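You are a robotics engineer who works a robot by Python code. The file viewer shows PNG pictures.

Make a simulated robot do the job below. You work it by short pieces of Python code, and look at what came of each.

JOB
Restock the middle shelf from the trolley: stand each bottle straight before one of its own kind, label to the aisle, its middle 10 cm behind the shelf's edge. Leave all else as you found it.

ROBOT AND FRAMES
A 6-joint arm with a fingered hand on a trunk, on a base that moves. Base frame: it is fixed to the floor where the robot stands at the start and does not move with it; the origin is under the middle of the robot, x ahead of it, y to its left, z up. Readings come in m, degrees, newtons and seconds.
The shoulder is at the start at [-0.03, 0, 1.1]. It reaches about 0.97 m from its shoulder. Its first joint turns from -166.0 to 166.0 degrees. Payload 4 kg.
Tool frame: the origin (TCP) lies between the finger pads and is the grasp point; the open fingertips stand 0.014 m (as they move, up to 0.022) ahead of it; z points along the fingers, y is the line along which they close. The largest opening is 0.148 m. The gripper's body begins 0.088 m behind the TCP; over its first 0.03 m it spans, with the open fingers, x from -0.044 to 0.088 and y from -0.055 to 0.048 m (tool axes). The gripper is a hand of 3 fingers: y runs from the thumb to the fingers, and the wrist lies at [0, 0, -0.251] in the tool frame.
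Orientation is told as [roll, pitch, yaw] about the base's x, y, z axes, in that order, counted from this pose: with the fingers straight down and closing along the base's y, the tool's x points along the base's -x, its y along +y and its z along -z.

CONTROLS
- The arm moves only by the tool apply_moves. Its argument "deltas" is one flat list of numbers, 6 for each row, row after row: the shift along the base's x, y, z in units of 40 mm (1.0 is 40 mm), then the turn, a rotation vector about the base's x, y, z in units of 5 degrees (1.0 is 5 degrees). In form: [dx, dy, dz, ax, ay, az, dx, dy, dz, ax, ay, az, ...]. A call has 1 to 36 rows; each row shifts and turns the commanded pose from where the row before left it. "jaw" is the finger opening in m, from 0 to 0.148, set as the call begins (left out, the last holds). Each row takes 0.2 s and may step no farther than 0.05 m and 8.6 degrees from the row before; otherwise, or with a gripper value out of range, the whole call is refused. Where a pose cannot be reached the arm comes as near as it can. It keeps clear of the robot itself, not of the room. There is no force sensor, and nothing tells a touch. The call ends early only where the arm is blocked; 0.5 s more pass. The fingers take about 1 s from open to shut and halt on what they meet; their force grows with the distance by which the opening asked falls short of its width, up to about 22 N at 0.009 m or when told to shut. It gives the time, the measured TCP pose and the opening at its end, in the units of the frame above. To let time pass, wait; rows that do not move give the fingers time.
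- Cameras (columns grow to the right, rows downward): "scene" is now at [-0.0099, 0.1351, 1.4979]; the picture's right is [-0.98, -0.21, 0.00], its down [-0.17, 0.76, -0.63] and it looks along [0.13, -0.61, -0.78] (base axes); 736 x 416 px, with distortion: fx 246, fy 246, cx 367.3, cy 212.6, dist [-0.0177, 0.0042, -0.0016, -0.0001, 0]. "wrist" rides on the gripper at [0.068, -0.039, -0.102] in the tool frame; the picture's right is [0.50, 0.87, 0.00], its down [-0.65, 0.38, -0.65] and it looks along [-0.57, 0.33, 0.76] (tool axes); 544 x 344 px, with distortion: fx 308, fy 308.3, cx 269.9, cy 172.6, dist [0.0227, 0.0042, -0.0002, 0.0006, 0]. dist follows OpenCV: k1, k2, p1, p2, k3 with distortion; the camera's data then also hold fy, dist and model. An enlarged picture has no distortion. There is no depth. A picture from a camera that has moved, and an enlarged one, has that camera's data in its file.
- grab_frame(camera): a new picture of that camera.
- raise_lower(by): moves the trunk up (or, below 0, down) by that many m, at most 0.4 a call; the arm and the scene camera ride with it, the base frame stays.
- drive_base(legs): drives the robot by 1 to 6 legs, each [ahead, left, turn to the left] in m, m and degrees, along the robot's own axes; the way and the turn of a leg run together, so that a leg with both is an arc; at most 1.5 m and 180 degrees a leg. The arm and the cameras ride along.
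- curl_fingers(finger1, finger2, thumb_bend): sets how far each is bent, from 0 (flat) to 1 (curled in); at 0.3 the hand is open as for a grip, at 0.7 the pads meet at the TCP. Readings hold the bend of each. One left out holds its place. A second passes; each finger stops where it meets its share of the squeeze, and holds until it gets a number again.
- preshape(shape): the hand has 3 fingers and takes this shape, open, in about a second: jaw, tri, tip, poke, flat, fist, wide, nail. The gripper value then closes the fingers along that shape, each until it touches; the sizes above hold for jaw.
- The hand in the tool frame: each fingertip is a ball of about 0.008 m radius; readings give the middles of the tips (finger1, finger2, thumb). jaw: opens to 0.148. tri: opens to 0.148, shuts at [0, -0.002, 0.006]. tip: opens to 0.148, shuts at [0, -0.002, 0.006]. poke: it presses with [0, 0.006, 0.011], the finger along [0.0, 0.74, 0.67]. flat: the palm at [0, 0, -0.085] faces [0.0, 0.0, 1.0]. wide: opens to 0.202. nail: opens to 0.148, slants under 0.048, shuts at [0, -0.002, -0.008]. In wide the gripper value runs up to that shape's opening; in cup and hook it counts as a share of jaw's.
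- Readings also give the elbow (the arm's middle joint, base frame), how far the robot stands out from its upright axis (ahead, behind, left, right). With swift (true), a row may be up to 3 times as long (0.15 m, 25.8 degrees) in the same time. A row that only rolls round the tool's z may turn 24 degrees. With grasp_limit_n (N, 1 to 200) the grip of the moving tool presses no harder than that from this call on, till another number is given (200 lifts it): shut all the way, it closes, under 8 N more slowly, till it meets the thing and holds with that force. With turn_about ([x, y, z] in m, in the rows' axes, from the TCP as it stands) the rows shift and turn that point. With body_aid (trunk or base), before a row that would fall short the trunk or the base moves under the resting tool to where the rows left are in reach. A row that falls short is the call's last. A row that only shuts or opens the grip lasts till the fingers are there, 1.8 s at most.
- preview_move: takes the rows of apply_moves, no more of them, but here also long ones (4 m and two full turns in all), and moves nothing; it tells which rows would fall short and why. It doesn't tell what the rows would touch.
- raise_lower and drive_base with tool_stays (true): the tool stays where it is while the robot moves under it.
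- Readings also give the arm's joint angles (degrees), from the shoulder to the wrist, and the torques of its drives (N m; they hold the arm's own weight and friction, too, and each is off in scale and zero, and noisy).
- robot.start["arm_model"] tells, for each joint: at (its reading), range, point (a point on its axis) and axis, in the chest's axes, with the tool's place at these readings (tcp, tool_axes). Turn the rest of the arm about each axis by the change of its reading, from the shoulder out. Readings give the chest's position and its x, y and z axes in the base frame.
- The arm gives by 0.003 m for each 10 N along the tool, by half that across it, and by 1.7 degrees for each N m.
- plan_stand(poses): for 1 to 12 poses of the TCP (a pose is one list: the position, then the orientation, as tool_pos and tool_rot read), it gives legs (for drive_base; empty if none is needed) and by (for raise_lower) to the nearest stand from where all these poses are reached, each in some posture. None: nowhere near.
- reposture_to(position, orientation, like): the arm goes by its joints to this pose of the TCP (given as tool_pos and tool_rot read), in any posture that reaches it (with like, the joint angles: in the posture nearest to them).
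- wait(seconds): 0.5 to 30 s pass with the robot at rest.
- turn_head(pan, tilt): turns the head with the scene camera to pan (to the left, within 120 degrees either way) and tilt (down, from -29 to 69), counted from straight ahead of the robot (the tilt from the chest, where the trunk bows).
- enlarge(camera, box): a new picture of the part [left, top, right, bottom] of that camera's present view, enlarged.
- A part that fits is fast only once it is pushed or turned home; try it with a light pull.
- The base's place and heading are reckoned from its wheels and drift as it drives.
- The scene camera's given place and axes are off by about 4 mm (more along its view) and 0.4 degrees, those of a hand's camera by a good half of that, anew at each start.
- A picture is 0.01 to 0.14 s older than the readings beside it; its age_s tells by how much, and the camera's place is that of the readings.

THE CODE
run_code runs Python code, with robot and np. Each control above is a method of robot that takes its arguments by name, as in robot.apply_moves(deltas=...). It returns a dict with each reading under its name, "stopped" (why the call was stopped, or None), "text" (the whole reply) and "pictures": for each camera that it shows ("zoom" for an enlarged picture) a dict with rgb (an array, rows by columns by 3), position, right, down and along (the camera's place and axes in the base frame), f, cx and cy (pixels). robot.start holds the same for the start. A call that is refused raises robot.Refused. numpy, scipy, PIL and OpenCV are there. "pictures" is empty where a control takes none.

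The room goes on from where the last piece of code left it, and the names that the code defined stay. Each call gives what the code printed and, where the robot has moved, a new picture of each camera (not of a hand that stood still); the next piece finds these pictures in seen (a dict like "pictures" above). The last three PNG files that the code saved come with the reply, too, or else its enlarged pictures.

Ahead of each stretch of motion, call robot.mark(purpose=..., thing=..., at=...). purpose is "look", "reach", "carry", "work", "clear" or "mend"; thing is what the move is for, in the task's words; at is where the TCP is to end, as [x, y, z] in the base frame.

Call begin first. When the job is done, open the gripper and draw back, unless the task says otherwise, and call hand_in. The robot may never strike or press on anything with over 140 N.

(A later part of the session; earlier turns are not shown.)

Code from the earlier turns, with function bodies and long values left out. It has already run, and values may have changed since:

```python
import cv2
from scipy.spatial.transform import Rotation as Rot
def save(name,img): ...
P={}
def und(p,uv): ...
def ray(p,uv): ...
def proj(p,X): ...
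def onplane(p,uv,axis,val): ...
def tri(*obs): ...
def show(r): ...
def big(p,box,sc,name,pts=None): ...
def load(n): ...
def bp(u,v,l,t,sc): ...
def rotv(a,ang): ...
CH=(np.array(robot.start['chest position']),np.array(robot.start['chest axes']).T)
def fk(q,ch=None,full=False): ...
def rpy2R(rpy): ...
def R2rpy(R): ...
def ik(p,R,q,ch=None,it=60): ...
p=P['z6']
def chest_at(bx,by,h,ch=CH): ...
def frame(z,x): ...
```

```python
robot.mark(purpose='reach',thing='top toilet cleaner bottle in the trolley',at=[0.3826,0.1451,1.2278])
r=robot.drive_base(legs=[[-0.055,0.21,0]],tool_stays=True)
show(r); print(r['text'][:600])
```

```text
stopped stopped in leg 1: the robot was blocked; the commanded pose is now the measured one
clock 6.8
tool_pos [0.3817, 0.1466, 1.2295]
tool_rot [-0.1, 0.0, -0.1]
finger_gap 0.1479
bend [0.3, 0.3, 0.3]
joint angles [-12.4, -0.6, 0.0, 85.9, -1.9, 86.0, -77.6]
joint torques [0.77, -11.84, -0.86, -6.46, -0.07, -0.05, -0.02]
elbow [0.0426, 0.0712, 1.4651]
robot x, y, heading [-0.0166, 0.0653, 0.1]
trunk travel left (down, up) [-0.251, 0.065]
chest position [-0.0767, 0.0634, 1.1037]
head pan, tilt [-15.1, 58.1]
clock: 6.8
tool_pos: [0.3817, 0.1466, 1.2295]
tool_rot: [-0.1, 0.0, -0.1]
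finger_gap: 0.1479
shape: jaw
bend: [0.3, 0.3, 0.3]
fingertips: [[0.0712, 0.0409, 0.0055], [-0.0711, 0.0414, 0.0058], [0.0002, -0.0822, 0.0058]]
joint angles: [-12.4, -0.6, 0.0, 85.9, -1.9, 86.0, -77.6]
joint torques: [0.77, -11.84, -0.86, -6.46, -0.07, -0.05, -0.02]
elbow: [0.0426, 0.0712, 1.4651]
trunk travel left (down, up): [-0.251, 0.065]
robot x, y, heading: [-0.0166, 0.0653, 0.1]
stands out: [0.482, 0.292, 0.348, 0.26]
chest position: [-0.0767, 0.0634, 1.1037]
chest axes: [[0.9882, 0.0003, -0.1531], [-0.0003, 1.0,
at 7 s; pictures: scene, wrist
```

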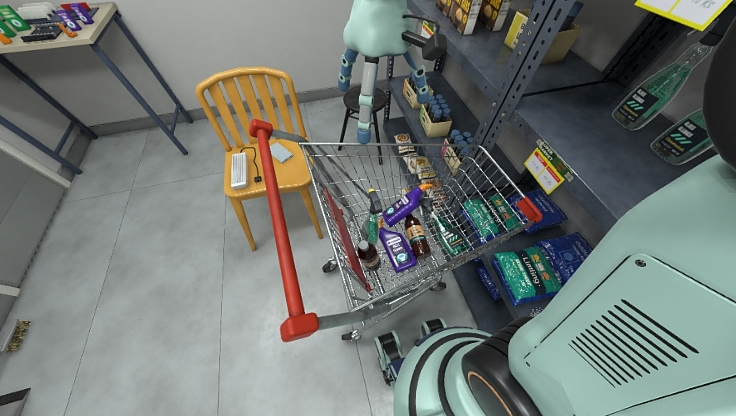

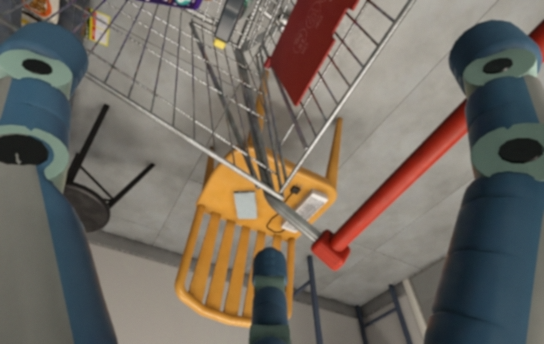

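```python
print(r['text'])
P['s2']=seen['scene'];P['w2']=seen['wrist']
P['z12']=robot.enlarge(camera='scene',box=[270,280,510,416])['pictures']['zoom']
a=cv2.cvtColor(P['w0']['rgb'],cv2.COLOR_RGB2GRAY).astype(np.float32);b=cv2.cvtColor(P['w2']['rgb'],cv2.COLOR_RGB2GRAY).astype(np.float32)
for nm,(l,t,rr,bb) in {'trolley flap':(255,0,400,110),'handle':(300,150,430,280),'chair':(170,230,250,330),'stool':(75,100,160,235)}.items():
    print(nm,cv2.phaseCorrelate(a[t:bb,l:rr],b[t:bb,l:rr],cv2.createHanningWindow((rr-l,bb-t),cv2.CV_32F)))
print(P['w2']['position'],P['s2']['position'])
```

```text
clock: 6.8
tool_pos: [0.3817, 0.1466, 1.2295]
tool_rot: [-0.1, 0.0, -0.1]
finger_gap: 0.1479
shape: jaw
bend: [0.3, 0.3, 0.3]
fingertips: [[0.0712, 0.0409, 0.0055], [-0.0711, 0.0414, 0.0058], [0.0002, -0.0822, 0.0058]]
joint angles: [-12.4, -0.6, 0.0, 85.9, -1.9, 86.0, -77.6]
joint torques: [0.77, -11.84, -0.86, -6.46, -0.07, -0.05, -0.02]
elbow: [0.0426, 0.0712, 1.4651]
trunk travel left (down, up): [-0.251, 0.065]
robot x, y, heading: [-0.0166, 0.0653, 0.1]
stands out: [0.482, 0.292, 0.348, 0.26]
chest position: [-0.0767, 0.0634, 1.1037]
chest axes: [[0.9882, 0.0003, -0.1531], [-0.0003, 1.0, 0.0], [0.1531, 0.0001, 0.9882]]
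head pan, tilt: [-15.1, 58.1]
stopped in leg 1: the robot was blocked; the commanded pose is now the measured one
trolley flap ((0.3302439480162178, 0.7153383327595222), 0.9608791906568739)
handle ((0.3575525747111925, 0.9823714675943478), 1.0982271103930898)
chair ((-0.20892114906627057, 0.027737583715115477), 0.9994568815231323)
stool ((-0.15644421246800277, 0.5556701424714277), 1.0910385307657375)
[0.314 0.107 1.33 ] [0.024 0.256 1.489]
at 7 s; pictures: 020_zoom.png
```

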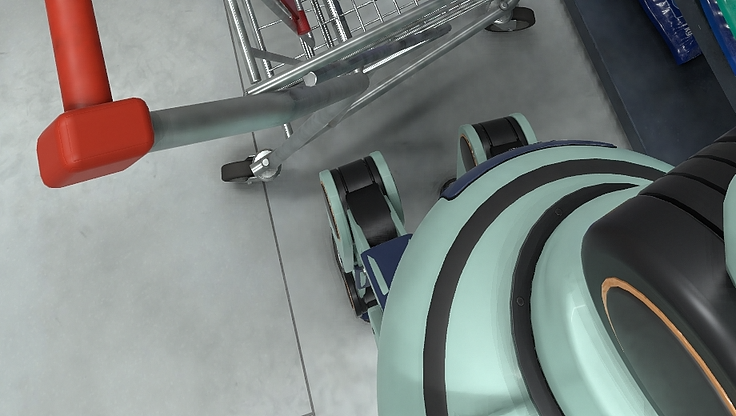

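```python
robot.mark(purpose='look',thing='floor beside the base',at=[0.3817,0.1466,1.2295])
r=robot.turn_head(pan=75,tilt=69)
show(r)
```

```text
stopped None
clock 8.9
tool_pos [0.3817, 0.1466, 1.2295]
tool_rot [-0.1, 0.0, -0.1]
finger_gap 0.1479
bend [0.3, 0.3, 0.3]
joint angles [-12.4, -0.6, 0.0, 85.9, -1.9, 86.0, -77.6]
joint torques [0.77, -11.78, -0.99, -6.49, -0.1, -0.11, -0.06]
elbow [0.0426, 0.0712, 1.4651]
robot x, y, heading [-0.0166, 0.0653, 0.1]
trunk travel left (down, up) [-0.251, 0.065]
chest position [-0.0767, 0.0634, 1.1037]
head pan, tilt [75.0, 68.8]
at 9 s; pictures: scene, wrist
```

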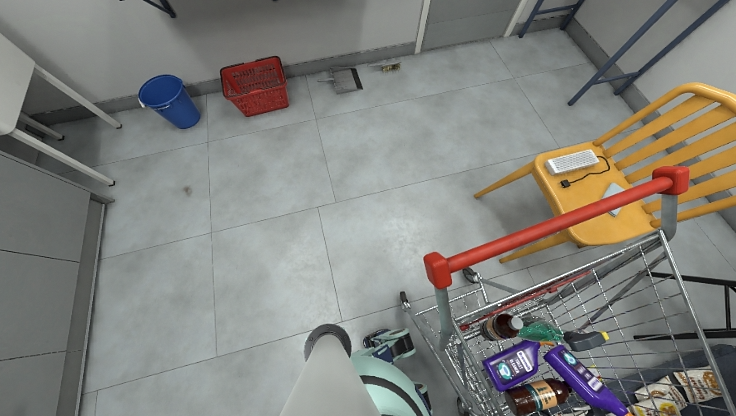

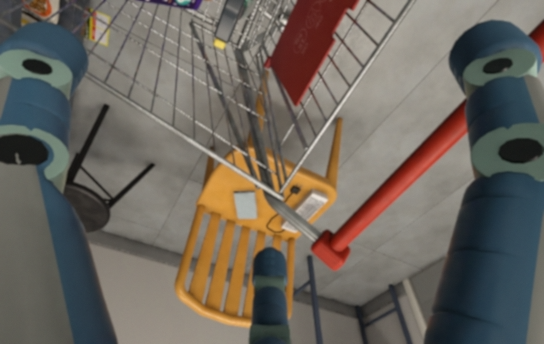

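```python
P['s3']=seen['scene']
P['z13']=robot.enlarge(camera='scene',box=[290,240,530,416])['pictures']['zoom']
P['z14']=robot.enlarge(camera='scene',box=[465,295,665,416])['pictures']['zoom']
print(P['s3']['position'])
```

```text
[-0.029  0.329  1.477]
at 9 s; pictures: 023_zoom.png, 024_zoom.png
```

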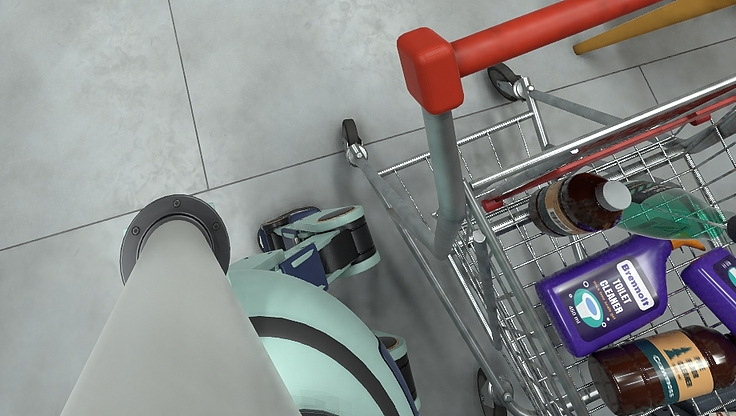

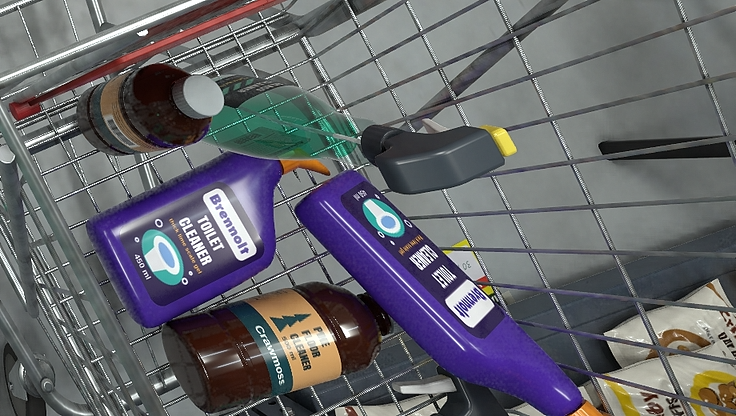

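```python
print('caster bolt',tri((P['z6'],(283,216)),(P['z12'],(264,163)),(P['z13'],(357,155))))
print('handle end',tri((P['z6'],(75,230)),(P['z12'],(97,135)),(P['z13'],(430,62))))
print('knee L outer',tri((P['z12'],(323,172)),(P['z13'],(361,208))))
print('knee L inner',tri((P['z12'],(377,153)),(P['z13'],(378,256))))
print('strut top cap',tri((P['z6'],(285,167)),(P['z12'],(310,79)),(P['z13'],(479,237))))
print('flap hinge',tri((P['z6'],(305,104)),(P['z12'],(302,26)),(P['z13'],(490,205))))
for z in (0.15,0.25,0.35,0.45):
    print(z,np.round(onplane(P['z13'],(400,215),2,z),3),np.round(onplane(P['z13'],(385,195),2,z),3))
print('pine cap',tri((P['z2'],(303,325)),(P['z3'],(162,280)),(P['z14'],(203,95))))
print('A brennolt',tri((P['z2'],(452,80)),(P['z3'],(289,258)),(P['z14'],(229,225))))
print('B brenn',tri((P['z1'],(183,222)),(P['z3'],(333,102)),(P['z14'],(468,303))))
print('B bowl',tri((P['z1'],(172,325)),(P['z3'],(283,139)),(P['z14'],(387,222))))
print('nozzle w',tri((P['z2'],(50,82)),(P['z3'],(192,70)),(P['w0'],(218,44)),(P['z14'],(503,141))))
```

```text
caster bolt (array([0.161, 0.281, 0.158]), array([0.002, 0.003, 0.002]))
handle end (array([0.115, 0.361, 1.006]), array([0.003, 0.003, 0.005]))
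knee L outer (array([0.114, 0.198, 0.323]), array([0.002, 0.002]))
knee L inner (array([0.116, 0.118, 0.334]), array([0.003, 0.003]))
strut top cap (array([0.125, 0.221, 0.942]), array([0.001, 0.001, 0.002]))
flap hinge (array([0.231, 0.197, 0.668]), array([0.002, 0.001, 0.003]))
0.15 [0.212 0.146 0.15 ] [0.194 0.191 0.15 ]
0.25 [0.194 0.16  0.25 ] [0.177 0.201 0.25 ]
0.35 [0.176 0.174 0.35 ] [0.16  0.212 0.35 ]
0.45 [0.157 0.187 0.45 ] [0.144 0.222 0.45 ]
pine cap (array([0.352, 0.182, 0.749]), array([0.002, 0.003, 0.003]))
A brennolt (array([0.403, 0.046, 0.6  ]), array([0.002, 0.001, 0.002]))
B brenn (array([ 0.547, -0.043,  0.65 ]), array([0.002, 0.002, 0.003]))
B bowl (array([0.534, 0.017, 0.618]), array([0.002, 0.002, 0.003]))
nozzle w (array([0.497, 0.117, 0.836]), array([0.002, 0.002, 0.002, 0.003]))
at 9 s; pictures: none, as the robot has not moved
```

```python
r=robot.preview_move(deltas=[0.037/0.04/4,-0.143/0.04/4,0,0,0,0]*4)
print(r['text'])
print(robot.plan_stand(poses=[[0.53,0.0,0.62,0,0,90],[0.35,-0.17,0.6,0,0,180],[-0.04,-0.32,1.09]+list(R2rpy(frame((0,-1,0),(0,0,1)))),[-0.4,-0.478,1.09]+list(R2rpy(frame((0,-1,0),(0,0,1))))])['text'])
P['z15']=robot.enlarge(camera='scene',box=[350,280,470,370])['pictures']['zoom']
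```

```text
every row is in reach
fingertips at the last pose, as now bent (base frame): [[0.348, 0.043, 1.222], [0.49, 0.043, 1.222], [0.419, -0.08, 1.222]]
solution.py:74: UserWarning: Gimbal lock detected. Setting third angle to zero since it is not possible to uniquely determine all angles.
legs: None
by: None
at 9 s; pictures: scene, wrist, 027_zoom.png
```

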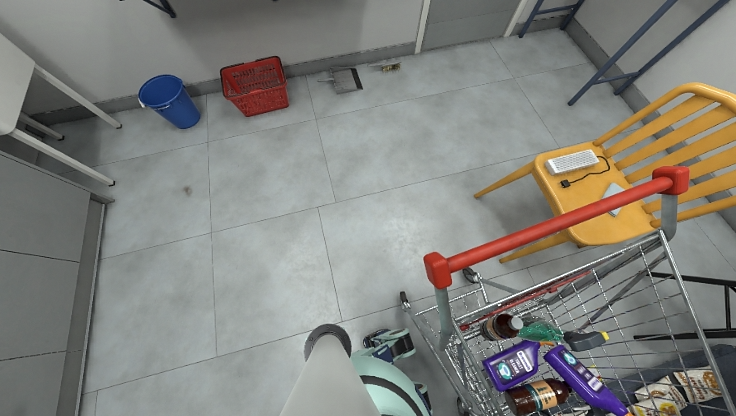

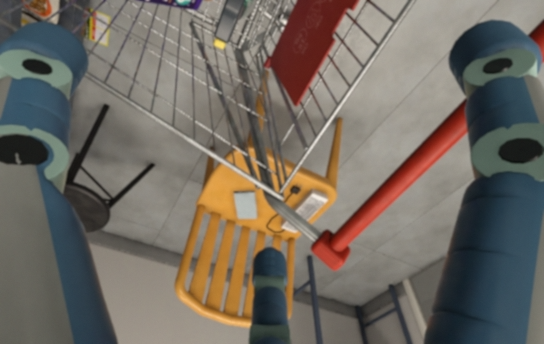

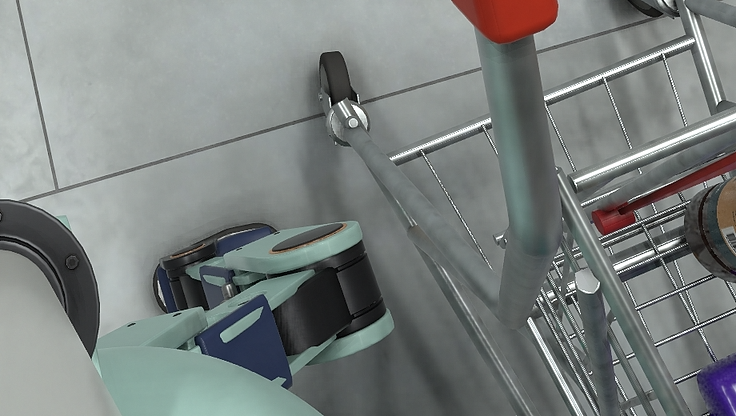

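```python
P['z16']=robot.enlarge(camera='scene',box=[535,335,655,416])['pictures']['zoom']
P['z17']=robot.enlarge(camera='scene',box=[470,300,600,416])['pictures']['zoom']
def ortho(p,O,U,V,ur,vr,res=0.0005):
    us=np.arange(ur[0],ur[1],res);vs=np.arange(vr[1],vr[0],-res)
    uu,vv=np.meshgrid(us,vs)
    X=np.array(O)+uu[...,None]*np.array(U)+vv[...,None]*np.array(V)
    m=proj(p,X.reshape(-1,3)).reshape(uu.shape+(2,)).astype(np.float32)
    return cv2.remap(p['rgb'],m[...,0],m[...,1],cv2.INTER_CUBIC)
def top(p,z,xr=(0.2,0.65),yr=(-0.28,0.28),res=0.001,grid=True):
    im=ortho(p,(0,0,z),(0,-1,0),(1,0,0),(-yr[1],-yr[0]),xr,res).copy()
    if grid:
        for x in np.arange(np.ceil(xr[0]*20)/20,xr[1],0.05):
            v=int(round((xr[1]-x)/res)); cv2.line(im,(0,v),(8,v),(255,255,0),1); cv2.putText(im,'%.2f'%x,(10,v+4),0,0.35,(255,255,0),1)
            for y in np.arange(np.ceil(yr[0]*20)/20,yr[1],0.05):
                u=int(round((yr[1]-y)/res)); cv2.drawMarker(im,(u,v),(255,255,0),cv2.MARKER_CROSS,5,1)
        for y in np.arange(np.ceil(yr[0]*20)/20,yr[1],0.05):
            u=int(round((yr[1]-y)/res)); cv2.putText(im,'%.2f'%y,(u-14,12),0,0.35,(255,255,0),1)
    return im
ims=[top(P[k],0.60) for k in ('z0a','z3','z14')]
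ims.append(top(P['s2'],0.60))
save('a.png',np.vstack([np.hstack(ims[:2]),np.hstack(ims[2:])]))
```

```text
at 9 s; pictures: a.png
```

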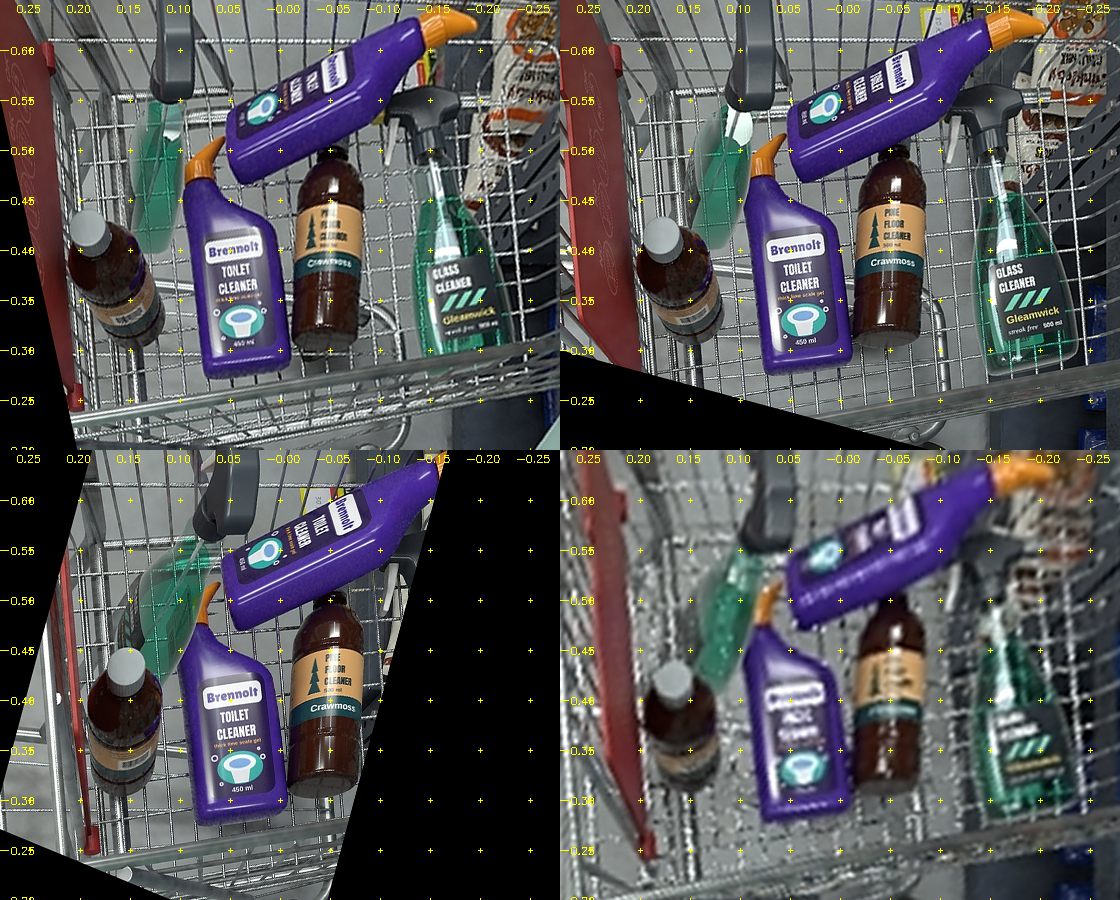

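```python
from scipy.optimize import least_squares
sift=cv2.SIFT_create(nfeatures=4000,contrastThreshold=0.02)
def feats(p):
    if 'kp' not in p:
        g=cv2.cvtColor(p['rgb'],cv2.COLOR_RGB2GRAY)
        k,d=sift.detectAndCompute(g,None)
        p['kp']=np.array([x.pt for x in k])-0.25; p['de']=d; p['nn']=und(p,p['kp'])
    return p['nn'],p['de']
def Rc(p): 
    M=np.stack([p['right'],p['down'],p['along']],1);u,_,vt=np.linalg.svd(M);return u@vt
def match(pa,pb,thr=0.012):
    na,da=feats(pa);nb,db=feats(pb)
    ms=cv2.BFMatcher().knnMatch(da,db,k=2)
    ii=np.array([(m.queryIdx,m.trainIdx) for m,n in ms if m.distance<0.72*n.distance]).reshape(-1,2)
    if not len(ii): return np.zeros((0,3)),np.zeros((0,3))
    a=np.c_[na[ii[:,0]],np.ones(len(ii))];b=np.c_[nb[ii[:,1]],np.ones(len(ii))]
    a/=np.linalg.norm(a,axis=1)[:,None];b/=np.linalg.norm(b,axis=1)[:,None]
    A=a@Rc(pa).T;B=b@Rc(pb).T;t=np.array(pb['position'])-pa['position']
    n=np.cross(t,A);n/=np.linalg.norm(n,axis=1)[:,None]
    e=np.abs((n*B).sum(1)); ang=np.arccos(np.clip((A*B).sum(1),-1,1))
    ok=(e<thr)&(ang<np.linalg.norm(t)/0.35+0.02)
    return a[ok],b[ok]
groups={'s0':['s0','z0a','z0b','z1','z2'],'s1':['s1','z3','z4','z5','z6','z7','z8','z9','z10','z11'],'s2':['s2','z12'],'s3':['s3','z13','z14','z15','z16','z17']}
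M=[]
gs=list(groups)
for i,ga in enumerate(gs):
    for gb in gs[i+1:]:
        n=0
        for ka in groups[ga]:
            for kb in groups[gb]:
                if ga=='s1' and gb=='s2' : pass
                a,b=match(P[ka],P[kb])
                if len(a)>=6:
                    w=1/np.hypot(0.5/P[ka]['f'],0.5/P[kb]['f']); M.append((ga,gb,a,b,min(w,1200)));n+=len(a)
        print(ga,gb,n)
def pose(x,g):
    R=Rc(P[g]);t=np.array(P[g]['position'])
    t=t+R@x[3:6];R=R@Rot.from_rotvec(x[:3]).as_matrix()
    i=gs.index(g);R=Rot.from_rotvec(x[9+3*i:12+3*i]).as_matrix()@R
    if g in('s2','s3'):
        Rz=Rot.from_rotvec([0,0,x[8]]).as_matrix();t=Rz@t+np.r_[x[6:8],0];R=Rz@R
    return R,t
def res(x):
    out=[]
    for ga,gb,a,b,w in M:
        Ra,ta=pose(x,ga);Rb,tb=pose(x,gb)
        A=a@Ra.T;B=b@Rb.T;n=np.cross(tb-ta,A);n/=np.linalg.norm(n,axis=1)[:,None]
        out.append((n*B).sum(1)*w)
    return np.concatenate(out)
sig=np.r_[[0.005]*3,[0.003]*3,0.002,0.002,0.003,[0.0007]*12]
sol=least_squares(lambda x:np.r_[res(x),x/sig],np.zeros(21),loss='soft_l1',x_scale=sig)
print(np.median(abs(res(np.zeros(21)))),np.median(abs(res(sol.x))))
print(np.degrees(sol.x[:3]),sol.x[3:8]*1000,np.degrees(sol.x[8:]))
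cov=np.linalg.inv(sol.jac.T@sol.jac);print(np.sqrt(np.diag(cov))/sig)
```

```text
s0 s1 1772
s0 s2 57
s0 s3 439
s1 s2 884
s1 s3 1130
s2 s3 121
2.7387012226701413 0.4230106242935774
[ 0.19  -0.084  0.117] [ -0.707  -3.312 -13.258  -1.05    0.959] [ 0.069 -0.042  0.044 -0.143  0.069 -0.012  0.053  0.041 -0.014 -0.018 -0.05  -0.016  0.026]
[0.23  0.465 0.831 0.164 1.004 1.682 0.381 1.108 0.472 1.396 1.404 1.88  1.181 0.715 1.845 1.15  0.723 0.926 1.692 1.056 0.968]
at 9 s; pictures: none, as the robot has not moved
```

```python
XC=sol.x.copy()
def setpose(p,R,t):
    q=dict(p);q['right'],q['down'],q['along']=R[:,0],R[:,1],R[:,2];q['position']=t;return q
def cor(p):
    R=Rc(p);return setpose(p,R@Rot.from_rotvec(XC[:3]).as_matrix(),np.array(p['position'])+R@XC[3:6])
C={}
# express everything in the present (s2/s3) odometry frame
Rz=Rot.from_rotvec([0,0,XC[8]]).as_matrix();tz=np.r_[XC[6:8],0]
for g,ks in groups.items():
    R,t=pose(XC,g);R=Rz.T@R;t=Rz.T@(t-tz)
    for k in ks: C[k]=setpose(P[k],R,t)
print('pine cap',tri((C['z2'],(303,325)),(C['z3'],(162,280)),(C['z14'],(203,95))))
print('A brennolt',tri((C['z2'],(452,80)),(C['z3'],(289,258)),(C['z14'],(229,225))))
print('nozzle',tri((C['z2'],(50,82)),(C['z3'],(192,70)),(C['z14'],(503,141))),tri((C['z2'],(50,82)),(C['z3'],(192,70)),(P['w2'],(218,44)),(C['z14'],(503,141))))
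# sparse cloud from matches
def cloud(ka,kb):
    a,b=match(C[ka],C[kb],0.0015)
    A=a@Rc(C[ka]).T;B=b@Rc(C[kb]).T;out=[]
    for d1,d2 in zip(A,B):
        s=np.linalg.lstsq(np.c_[d1,-d2],C[kb]['position']-C[ka]['position'],rcond=None)[0]
        out.append((C[ka]['position']+s[0]*d1+C[kb]['position']+s[1]*d2)/2)
    return np.array(out).reshape(-1,3)
X=np.vstack([cloud(a,b) for a in ['z1','z2','z0a','z7','z8','z9','z10','z3'] for b in ['z14','z16','z17']])
def fitplane(Y):
    c=np.median(Y,0);w=np.ones(len(Y))
    for _ in range(20):
        c=(Y*w[:,None]).sum(0)/w.sum();n=np.linalg.svd((Y-c)*np.sqrt(w)[:,None])[2][2];e=(Y-c)@n;w=1/(1+(e/0.002)**2)
    return c,n*np.sign(n[2]),np.median(abs(e)),len(Y)
for nm,m in {'A':(abs(X[:,0]-0.355)<0.055)&(abs(X[:,1]-0.043)<0.03)&(X[:,2]>0.57)&(X[:,2]<0.63),'B':(X[:,0]>0.5)&(X[:,0]<0.58)&(X[:,1]>-0.07)&(X[:,1]<0.05)&(X[:,2]>0.59)&(X[:,2]<0.7),'pine':(abs(X[:,0]-0.41)<0.04)&(abs(X[:,1]+0.04)<0.025)&(X[:,2]>0.58)&(X[:,2]<0.66)}.items():
    if m.sum()>4: print(nm,fitplane(X[m]))
import matplotlib; matplotlib.use('Agg')
```

```text
pine cap (array([0.353, 0.183, 0.762]), array([0.001, 0.001, 0.001]))
A brennolt (array([0.406, 0.047, 0.608]), array([0.   , 0.001, 0.001]))
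nozzle (array([0.507, 0.116, 0.837]), array([0., 0., 0.])) (array([0.49 , 0.119, 0.857]), array([0.003, 0.002, 0.003, 0.004]))
A (array([0.382, 0.042, 0.603]), array([-0.008,  0.087,  0.996]), np.float64(0.0010194257127125778), 434)
B (array([ 0.545, -0.004,  0.632]), array([0.461, 0.493, 0.738]), np.float64(0.0006323654318761767), 142)
pine (array([ 0.403, -0.043,  0.62 ]), array([ 0.062, -0.302,  0.951]), np.float64(0.0017937740509549318), 56)
Traceback (most recent call last):
  File "code21", line 31, in <module>
    import matplotlib; matplotlib.use('Agg')
    ^^^^^^^^^^^^^^^^^
ModuleNotFoundError: No module named 'matplotlib'
at 9 s; pictures: none, as the robot has not moved
```

```python
robot.mark(purpose='reach',thing='lying pine floor cleaner bottle',at=[0.317,0.28,1.23])
r=robot.drive_base(legs=[[-0.065,0.02,0],[0,0.12,0]])
show(r)
if r['stopped'] is None:
    r=robot.turn_head(pan=-35,tilt=52); show(r)
```

```text
stopped stopped in leg 2: the robot was blocked (the scanner: something stands in the base's way); the commanded pose is now the measured one
clock 17.2
tool_pos [0.3169, 0.2654, 1.2272]
tool_rot [-0.1, 0.0, 0.0]
finger_gap 0.1479
bend [0.3, 0.3, 0.3]
joint angles [-12.4, -0.6, 0.0, 85.9, -1.9, 86.0, -77.6]
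joint torques [0.64, -11.72, -0.99, -6.54, -0.08, -0.07, -0.01]
elbow [-0.0219, 0.1922, 1.4631]
robot x, y, heading [-0.0853, 0.1824, 0.2]
trunk travel left (down, up) [-0.251, 0.065]
chest position [-0.1436, 0.1834, 1.1048]
head pan, tilt [75.0, 68.8]
at 17 s; pictures: scene, wrist
```

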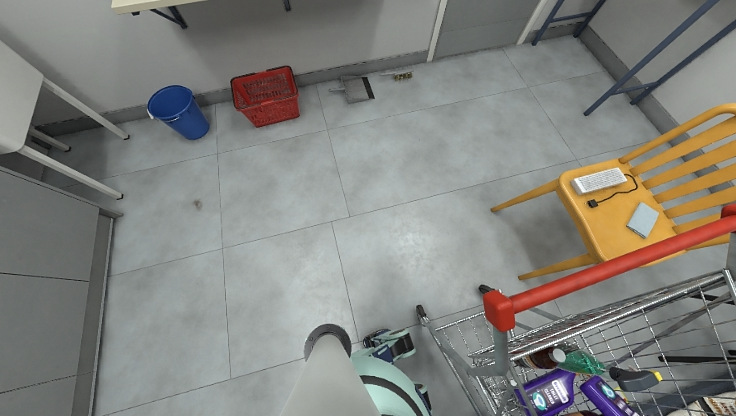

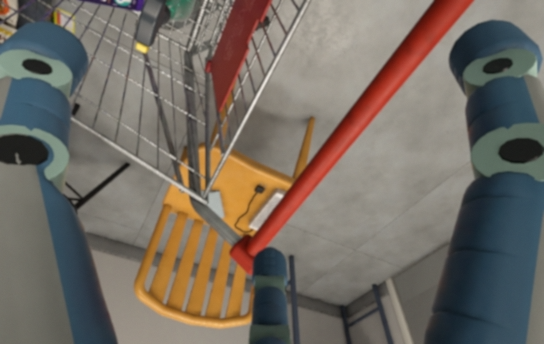

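```python
P['s4']=seen['scene'];P['w4']=seen['wrist']
CH=(np.array(r['chest position']),np.array(r['chest axes']).T)
robot.mark(purpose='look',thing='bottles in the trolley and the shelf',at=r['tool_pos'])
r=robot.turn_head(pan=-35,tilt=52); show(r); last=r
P['s5']=robot.grab_frame(camera='scene')['pictures']['scene']
print(P['s5']['position'])
uv=proj(P['s5'],[[0.42,0,0.62]]);print(uv)
u,v=uv[0]
P['z18']=robot.enlarge(camera='scene',box=[int(u-90),int(v-65),int(u+90),int(v+55)])['pictures']['zoom']
P['z19']=robot.enlarge(camera='scene',box=[int(u-170),int(v-120),int(u+170),int(v+120)])['pictures']['zoom']
```

```text
stopped None
clock 19.5
tool_pos [0.3169, 0.2654, 1.2272]
tool_rot [-0.1, 0.0, 0.0]
finger_gap 0.1479
bend [0.3, 0.3, 0.3]
joint angles [-12.4, -0.6, 0.0, 85.9, -1.9, 86.0, -77.6]
joint torques [0.68, -11.87, -0.83, -6.72, -0.08, -0.07, -0.04]
elbow [-0.0219, 0.1922, 1.4631]
robot x, y, heading [-0.0853, 0.1824, 0.2]
trunk travel left (down, up) [-0.251, 0.065]
chest position [-0.1436, 0.1834, 1.1048]
head pan, tilt [-34.9, 52.1]
[-0.047  0.35   1.497]
[[372.102 231.052]]
at 19 s; pictures: scene, wrist, 035_zoom.png, 036_zoom.png
```

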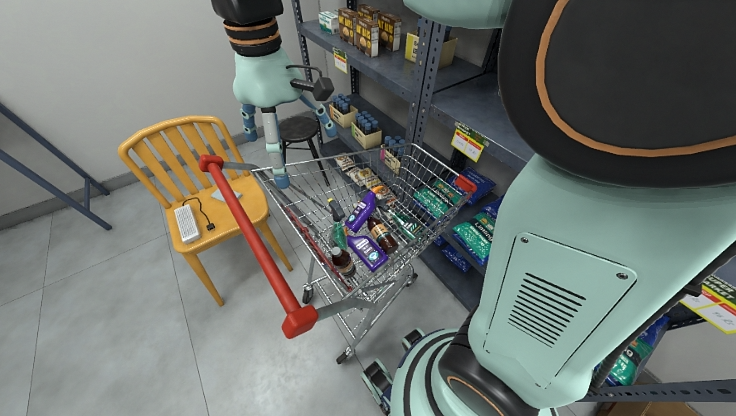

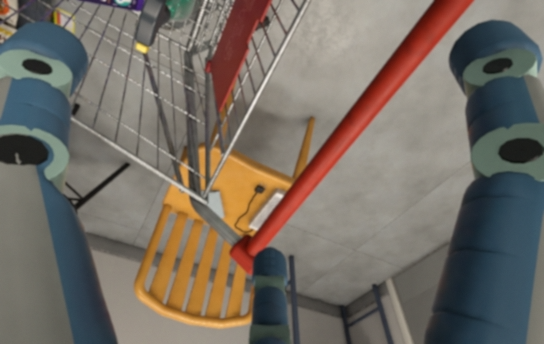

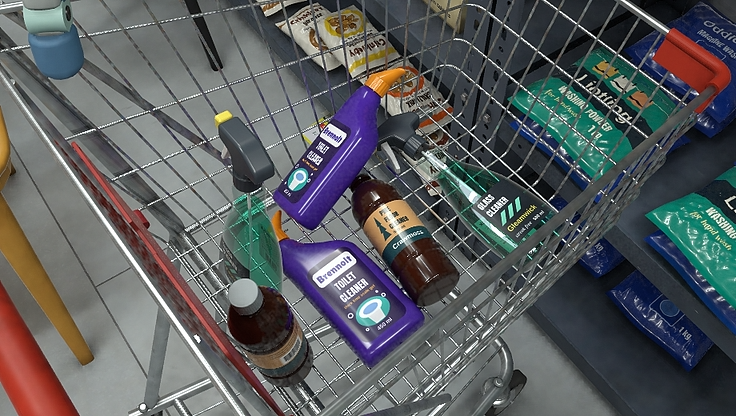

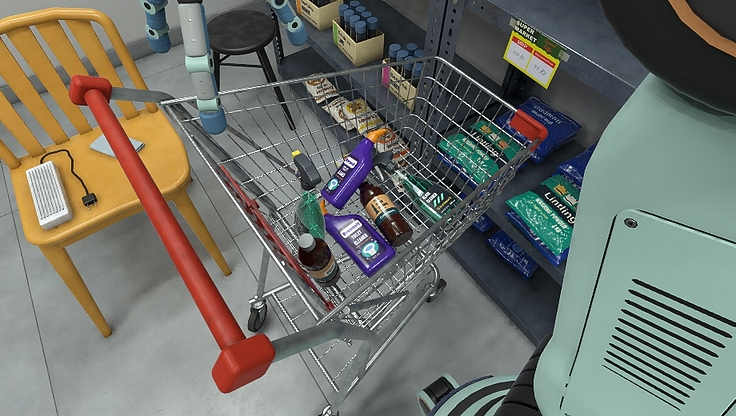

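```python
u,v=372,231
P['z20']=robot.enlarge(camera='scene',box=[u-50,v-10,u+50,v+50])['pictures']['zoom']
P['z21']=robot.enlarge(camera='scene',box=[u-50,v-45,u+60,v+15])['pictures']['zoom']
groups.update({'s4':['s4'],'s5':['s5','z18','z19','z20','z21']})
seg={'s0':0,'s1':0,'s2':1,'s3':1,'s4':2,'s5':2}
cam={g:'scene' for g in groups}
MM={}
def allmatch():
    gs=list(groups)
    for i,ga in enumerate(gs):
        for gb in gs[i+1:]:
            if (ga,gb) in MM: continue
            A=[];B=[];W=[]
            if np.linalg.norm(P[ga]['position']-P[gb]['position'])>0.02:
              for ka in groups[ga]:
                for kb in groups[gb]:
                    a,b=match(P[ka],P[kb])
                    if len(a)>=8:
                        A.append(a);B.append(b);W.append(np.full(len(a),min(1/np.hypot(0.5/P[ka]['f'],0.5/P[kb]['f']),1000)))
            if A:
                A=np.vstack(A);B=np.vstack(B);W=np.concatenate(W)
                if len(A)>250:
                    i_=np.random.default_rng(0).choice(len(A),250,replace=False);A,B,W=A[i_],B[i_],W[i_]
                MM[ga,gb]=(A,B,W)
            else: MM[ga,gb]=None
def pose2(x,g):
    gs=list(groups);o=0 if cam[g]=='scene' else 6
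    R=Rc(P[g]);t=np.array(P[g]['position'])
    t=t+R@x[o+3:o+6];R=R@Rot.from_rotvec(x[o:o+3]).as_matrix()
    i=gs.index(g);v=x[18+6*i:24+6*i];R=Rot.from_rotvec(v[:3]).as_matrix()@R;t=t+v[3:]
    if seg[g]<2:
        d=x[12+3*seg[g]:15+3*seg[g]];Rz=Rot.from_rotvec([0,0,d[2]]).as_matrix();t=Rz@t+np.r_[d[:2],0];R=Rz@R
    return R,t
EXTRA=[]
def BA():
    allmatch();gs=list(groups)
    sig=np.r_[[0.005]*3,0.003,0.003,0.006,[0.003]*3,0.002,0.002,0.003,[0.005,0.005,0.005]*2,([0.001]*3+[0.0007]*3)*len(gs)]
    def res(x):
        ps={g:pose2(x,g) for g in gs};out=[]
        for (ga,gb),m in MM.items():
            if m is None: continue
            a,b,w=m;(Ra,ta),(Rb,tb)=ps[ga],ps[gb]
            A=a@Ra.T;B=b@Rb.T;n=np.cross(tb-ta,A);n/=np.linalg.norm(n,axis=1)[:,None]
            out.append((n*B).sum(1)*w)
        for f in EXTRA: out.append(f(ps))
        return np.concatenate(out)
    def rob(r): return np.sign(r)*np.sqrt(np.log1p(r**2))
    x=np.zeros(len(sig))
    for sc in (5,1):
        sol=least_squares(lambda x:np.r_[sc*rob(res(x)/sc)*0.6,x/sig],x,x_scale=sig);x=sol.x
    print('res',np.median(abs(res(0*x))),np.median(abs(res(x))))
    print('scene',np.degrees(x[:3]),x[3:6]*1e3,'wrist',np.degrees(x[6:9]),x[9:12]*1e3,'odo',x[12:18]*[1e3,1e3,57.3,1e3,1e3,57.3])
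    print((x[18:].reshape(-1,6)*([57.3]*3+[1e3]*3)).round(2))
    print('sd',(np.sqrt(np.diag(np.linalg.inv(sol.jac.T@sol.jac)))/sig)[:18])
    for g,ks in groups.items():
        R,t=pose2(x,g)
        for k in ks: C[k]=setpose(P[k],R,t)
    return x
XB=BA(); print({k:len(m[0]) for k,m in MM.items() if m})
```

```text
res 2.2235728786537474 0.7489094482188092
scene [ 0.04   0.099 -0.093] [-5.434 -2.363  8.843] wrist [ 0. -0. -0.] [-0. -0. -0.] odo [ 2.595  3.113 -0.649  1.203  6.674 -0.447]
[[-0.   -0.09 -0.04 -0.2   0.16  0.83]
 [ 0.01 -0.06  0.01  0.25 -0.1   0.17]
 [ 0.06 -0.04 -0.11 -0.1   0.05  0.28]
 [ 0.02 -0.03  0.09  0.12  0.09 -0.95]
 [ 0.01 -0.   -0.14 -0.4  -0.27  0.06]
 [-0.08  0.23  0.18  0.33  0.07 -0.39]]
sd [0.183 0.445 0.765 0.257 0.757 0.677 1.    1.    1.    1.    1.    1.    0.411 0.73  0.298 0.336 0.482 0.262]
{('s0', 's1'): 250, ('s0', 's2'): 50, ('s0', 's3'): 250, ('s0', 's5'): 250, ('s1', 's2'): 250, ('s1', 's3'): 250, ('s1', 's5'): 250, ('s2', 's3'): 121, ('s2', 's4'): 10, ('s2', 's5'): 250, ('s3', 's4'): 250, ('s3', 's5'): 250, ('s4', 's5'): 26}
at 19 s; pictures: 038_zoom.png, 039_zoom.png
```

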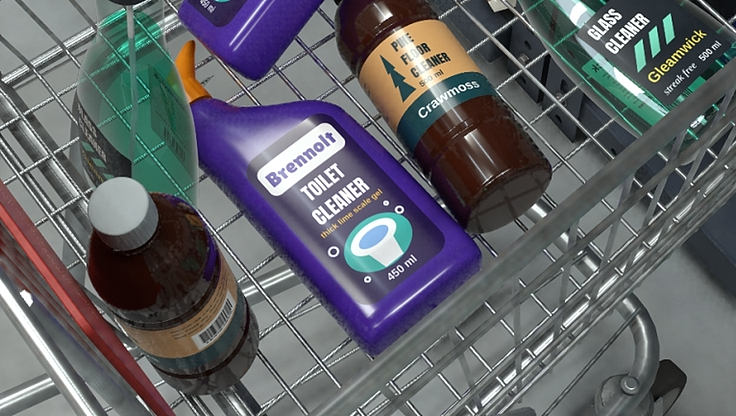

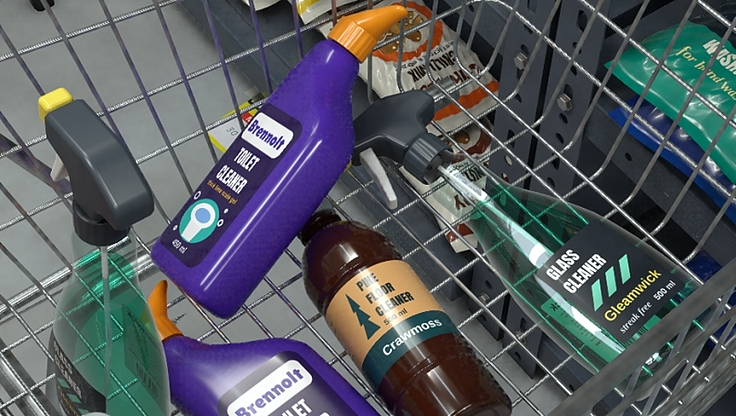

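```python
def tipsw(r):
    return np.array(r['tool_pos'])+np.array(r['fingertips'])@rpy2R(r['tool_rot']).T
T=tipsw(last)
uv=proj(P['s5'],T);print(uv)
z=robot.enlarge(camera='scene',box=[230,110,350,200])['pictures']['zoom']
def circ(im,p,X,rad,col):
    for x in np.reshape(X,(-1,3)):
        uv=proj(p,x)[0];d=np.linalg.norm(x-p['position']);dz=(x-p['position'])@p['along']
        cv2.circle(im,(int(uv[0]*16),int(uv[1]*16)),int(16*rad*p['f']/dz),col,1,cv2.LINE_AA,4)
im=z['rgb'].copy()
circ(im,z,T,0.008,(255,0,0))
circ(im,setpose(z,Rc(C['s5']),C['s5']['position']),T,0.008,(255,255,0))
circ(im,cor(z),T,0.008,(0,255,0))
save('a.png',cv2.resize(im,None,fx=1.6,fy=1.6,interpolation=cv2.INTER_CUBIC))
im=P['w4']['rgb'].copy();circ(im,P['w4'],T,0.008,(255,0,0));save('b.png',cv2.resize(im,None,fx=2,fy=2,interpolation=cv2.INTER_CUBIC))
```

```text
[[282.532 186.567]
 [251.852 140.973]
 [329.422 136.783]]
at 19 s; pictures: a.png, b.png
```

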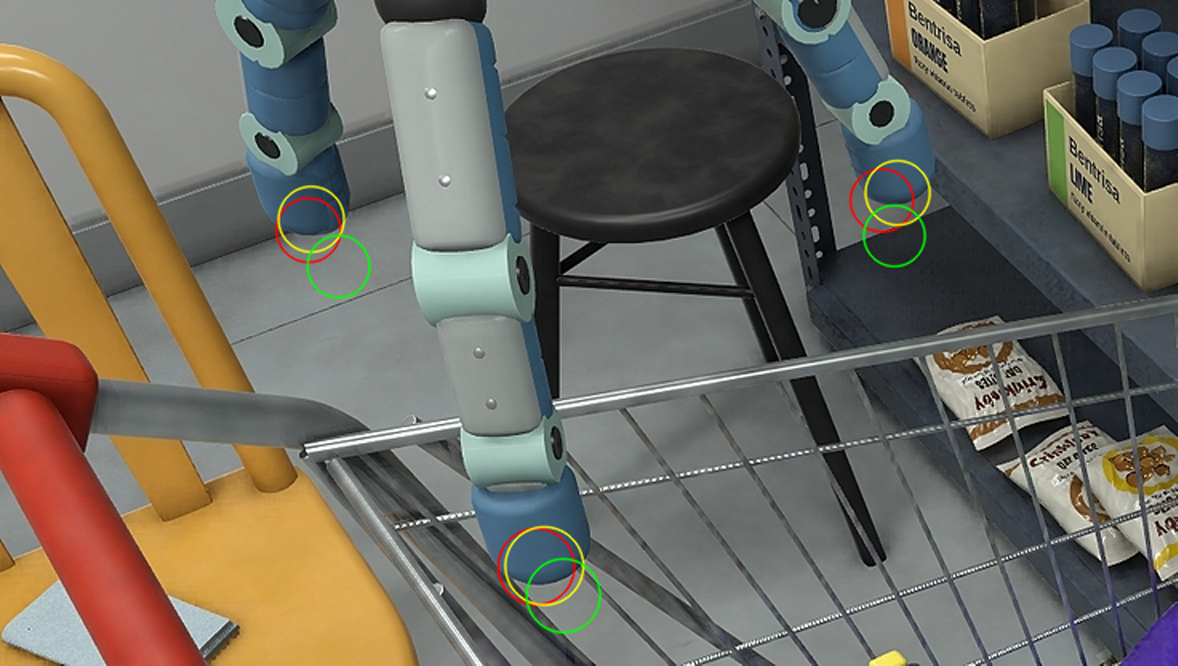

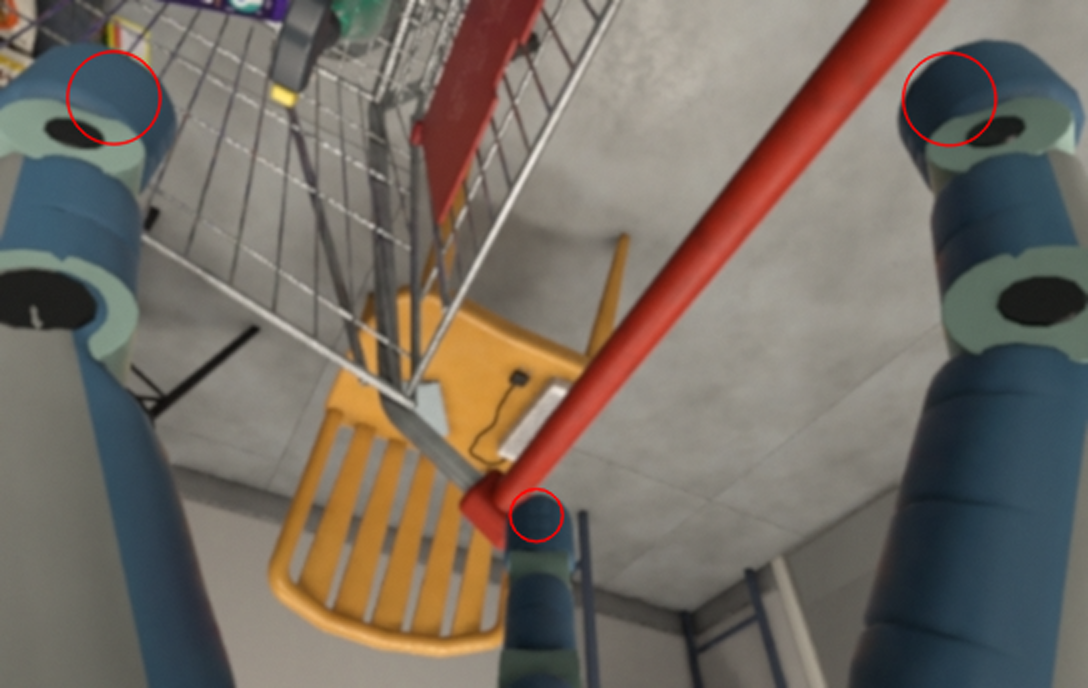

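```python
XC=np.r_[XB[:6]]
print('pine cap',tri((C['z2'],(303,325)),(C['z3'],(162,280)),(C['z14'],(203,95)),(C['z18'],(244,292))))
print('nozzle',tri((C['z2'],(50,82)),(C['z3'],(192,70)),(C['z14'],(503,141)),(C['z18'],(223,117))),tri((C['z14'],(503,141)),(C['z18'],(223,117)),(P['w4'],(142,47.5))))
print('far rear rim',tri((C['z4'],(192,58)),(C['z19'],(160,103)),(P['w4'],(203,199))))
print('far front rim',tri((C['z4'],(489,58)),(C['z19'],(437,57)),(C['s0'],bp(705,152,0,150,3))))
print('near front rim',tri((C['z4'],(563,165)),(C['z19'],(528,127))))
print('B tip',tri((C['z1'],(232,44)),(C['z3'],(437,44)),(C['z18'],(403,72))))
print('flap top far',tri((C['z3'],(10,65)),(C['z18'],(74,143))))
X=np.vstack([cloud(a,b) for a in ['z1','z2','z0a','z7','z8','z9','z10','z3'] for b in ['z14','z16','z17','z18','z20','z21']])
for nm,m in {'A':(abs(X[:,0]-0.355)<0.055)&(abs(X[:,1]-0.043)<0.03)&(X[:,2]>0.57)&(X[:,2]<0.63),'B':(X[:,0]>0.5)&(X[:,0]<0.58)&(X[:,1]>-0.07)&(X[:,1]<0.05)&(X[:,2]>0.59)&(X[:,2]<0.7),'pine':(abs(X[:,0]-0.41)<0.04)&(abs(X[:,1]+0.04)<0.025)&(X[:,2]>0.58)&(X[:,2]<0.66),'glass':(abs(X[:,0]-0.34)<0.05)&(abs(X[:,1]+0.175)<0.035)&(X[:,2]>0.58)&(X[:,2]<0.68)}.items():
    if m.sum()>4: print(nm,fitplane(X[m]))
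def topS(p,z0,xr=(0.2,0.65),yr=(-0.28,0.28),res=0.001,sl=-0.087):
    im=ortho(p,(0,0,z0),(0,-1,-sl),(1,0,0),(-yr[1],-yr[0]),xr,res).copy()
    for x in np.arange(np.ceil(xr[0]*20)/20,xr[1],0.05):
        v=int(round((xr[1]-x)/res)); cv2.putText(im,'%.2f'%x,(2,v+4),0,0.35,(255,255,0),1)
        for y in np.arange(np.ceil(yr[0]*20)/20,yr[1],0.05):
            cv2.drawMarker(im,(int(round((yr[1]-y)/res)),v),(255,255,0),cv2.MARKER_CROSS,5,1)
    for y in np.arange(np.ceil(yr[0]*20)/20,yr[1],0.05):
        cv2.putText(im,'%.2f'%y,(int(round((yr[1]-y)/res))-14,12),0,0.35,(255,255,0),1)
    return im
# floor height by plane sweep on the wire mesh
for z0 in np.arange(0.535,0.585,0.005):
    g=[cv2.cvtColor(ortho(C[k],(0,0,z0),(0,-1,0.087),(1,0,0),(0.085,0.125),(0.33,0.45),0.0005),cv2.COLOR_RGB2GRAY).astype(float) for k in('z1','z9','z21')]
    g=[a-cv2.GaussianBlur(a,(0,0),6) for a in g]
    print(round(z0,3),np.corrcoef([a.ravel() for a in g])[[0,0,1],[1,2,2]])
ims=[topS(C[k],0.56) for k in ('z0a','z3','z14','z18')]
save('a.png',np.vstack([np.hstack(ims[:2]),np.hstack(ims[2:])]))
```

```text
pine cap (array([0.402, 0.18 , 0.661]), array([0.   , 0.002, 0.003, 0.004]))
nozzle (array([0.571, 0.103, 0.745]), array([0.001, 0.001, 0.001, 0.002])) (array([0.486, 0.139, 0.85 ]), array([0.003, 0.001, 0.002]))
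far rear rim (array([0.657, 0.316, 0.946]), array([0.011, 0.005, 0.009]))
far front rim (array([ 0.682, -0.424,  0.731]), array([0.006, 0.004, 0.003]))
near front rim (array([ 0.348, -0.452,  0.703]), array([0.003, 0.003]))
B tip (array([ 0.634, -0.209,  0.588]), array([0.002, 0.003, 0.004]))
flap top far (array([0.578, 0.268, 0.806]), array([0.001, 0.001]))
0.535 [ 0.056  0.012 -0.032]
0.54 [0.034 0.006 0.007]
0.545 [ 0.017 -0.044  0.036]
0.55 [0.017 0.062 0.035]
0.555 [0.022 0.036 0.047]
0.56 [ 0.022 -0.036  0.019]
0.565 [ 0.023 -0.092 -0.012]
0.57 [ 0.02   0.034 -0.031]
0.575 [ 0.014  0.009 -0.025]
0.58 [ 0.012  0.001 -0.051]
at 19 s; pictures: a.png
```

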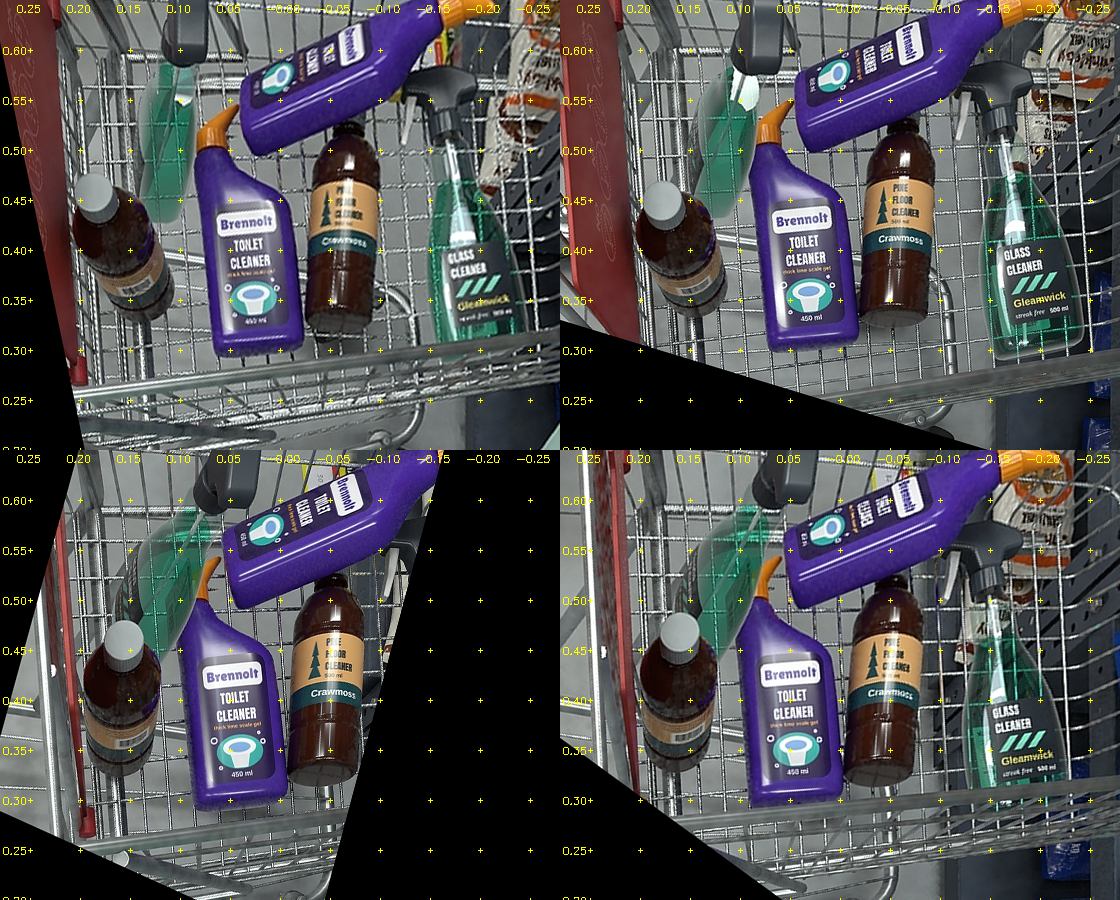

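```python
from scipy.interpolate import CubicSpline, PchipInterpolator
from scipy.spatial.transform import RotationSpline
import warnings; warnings.filterwarnings('ignore')
print('nozzle',tri((P['z14'],(503,141)),(P['z18'],(223,117)),(P['w4'],(142,47.5)),(P['w2'],(218,44.5)),(P['z3'],(192,70))))
print('nozzle',tri((P['z18'],(223,117)),(P['w4'],(142,47.5))))
print('pine cap',tri((P['z2'],(303,325)),(P['z3'],(162,280)),(P['z14'],(203,95)),(P['z18'],(244,292))))
print('far rear rim',tri((P['z4'],(192,58)),(P['z19'],(160,103)),(P['w4'],(203,199)),(P['w2'],(283,198))))
print('far front rim',tri((P['z4'],(489,58)),(P['z19'],(437,57)),(P['s0'],bp(705,152,0,150,3))))
print('near front rim',tri((P['z4'],(563,165)),(P['z19'],(528,127))))
def cur():
    return np.array(last['tool_pos']),rpy2R(last['tool_rot'])
def upd(r):
    global last,CH
    last=r; CH=(np.array(r['chest position']),np.array(r['chest axes']).T); return r
x,R=fk(last['joint angles']);print('fk err',x-cur()[0],np.degrees(Rot.from_matrix(R@cur()[1].T).as_rotvec()))
def resample(ps,Rs,step=0.04,ang=7.0,slow_end=None,ease=True):
    ps=np.array(ps);rs=Rot.from_matrix(np.array(Rs))
    dl=np.linalg.norm(np.diff(ps,axis=0),axis=1);da=np.degrees((rs[1:]*rs[:-1].inv()).magnitude())
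    st=np.full(len(dl),step)
    if slow_end:
        rem=np.cumsum(dl[::-1])[::-1]; st=np.minimum(st,slow_end[1]+np.maximum(0,rem-slow_end[0])*0.35)
    c=np.r_[0,np.cumsum(np.maximum(np.maximum(dl/st,da/ang),1e-9))]
    n=max(1,int(np.ceil(c[-1]+(1.0 if ease and c[-1]>2 else 0))))
    w=np.ones(n)
    if ease and n>3: w[0]=w[-1]=0.5
    s=np.r_[0,np.cumsum(w)]/w.sum()*c[-1]
    idx=np.interp(s,c,np.arange(len(c)))
    from scipy.spatial.transform import Slerp
    return np.array([np.interp(idx,np.arange(len(c)),ps[:,k]) for k in range(3)]).T,Slerp(np.arange(len(c)),rs)(idx).as_matrix()
def cart(wps,start=None,n=200):
    p0,R0_=start or cur()
    ps=np.array([p0]+[w[0] for w in wps],float);Rs=Rot.from_matrix(np.array([R0_]+[w[1] for w in wps]))
    d=np.linalg.norm(np.diff(ps,axis=0),axis=1)+0.15*(Rs[1:]*Rs[:-1].inv()).magnitude()+1e-6
    t=np.r_[0,np.cumsum(d)];tt=np.linspace(0,t[-1],n)
    from scipy.spatial.transform import Slerp
    return (PchipInterpolator(t,ps)(tt),Slerp(t,Rs)(tt).as_matrix())
def rows(ps,Rs):
    rs=Rot.from_matrix(Rs)
    return np.c_[np.diff(ps,axis=0)/0.04,np.degrees((rs[1:]*rs[:-1].inv()).as_rotvec())/5]
def track(ps,Rs,q=None):
    q=np.array(last['joint angles'] if q is None else q,float);Q=[];E=[]
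    for p_,R_ in zip(ps,Rs):
        q,e=ik(p_,R_,q);Q.append(q.copy());E.append(e)
    return np.array(Q),np.array(E)
def run(ps,Rs,**kw):
    D=rows(ps,Rs);r=None
    k=int(np.ceil(len(D)/36))
    for part in np.array_split(D,k):
        r=upd(robot.apply_moves(deltas=[float(v) for v in part.ravel()],**kw))
        if r['stopped']: print('STOPPED',r['stopped']);break
    print('err',(np.array(r['tool_pos'])-ps[-1])*1e3,np.degrees(Rot.from_matrix(rpy2R(r['tool_rot'])@Rs[-1].T).as_rotvec()))
    return r
def prev(ps,Rs):
    D=rows(ps,Rs)
    if len(D)>36:
        i=np.unique(np.round(np.linspace(0,len(ps)-1,37)).astype(int));D=rows(ps[i],Rs[i])
    return robot.preview_move(deltas=[float(v) for v in D.ravel()])['text']
def yawdown(a): return frame((0,0,-1),(np.cos(np.radians(a)),np.sin(np.radians(a)),0))
ps,Rs=resample(*cart([((0.36,0.12,1.06),yawdown(85))]),step=0.04,ang=8)
Q,E=track(ps,Rs);print(len(ps),Q[-1],E.max());print(prev(ps,Rs))
```

```text
nozzle (array([0.501, 0.124, 0.83 ]), array([0.006, 0.006, 0.014, 0.005, 0.009]))
nozzle (array([0.483, 0.14 , 0.855]), array([0.002, 0.002]))
pine cap (array([0.368, 0.184, 0.719]), array([0.003, 0.006, 0.007, 0.01 ]))
far rear rim (array([0.629, 0.313, 0.968]), array([0.01 , 0.009, 0.004, 0.004]))
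far front rim (array([ 0.631, -0.378,  0.785]), array([0.007, 0.006, 0.003]))
near front rim (array([ 0.344, -0.46 ,  0.698]), array([0.003, 0.003]))
fk err [-0.001 -0.001  0.002] [ 0.104 -0.09   0.065]
14 [ 8.355 10.039  0.    99.795  1.456 61.451 -3.874] 6.130595831805551e-06
every row is in reach
fingertips at the last pose, as now bent (base frame): [[0.407, 0.187, 1.055], [0.395, 0.045, 1.055], [0.278, 0.127, 1.055]]
at 19 s; pictures: scene, wrist
```

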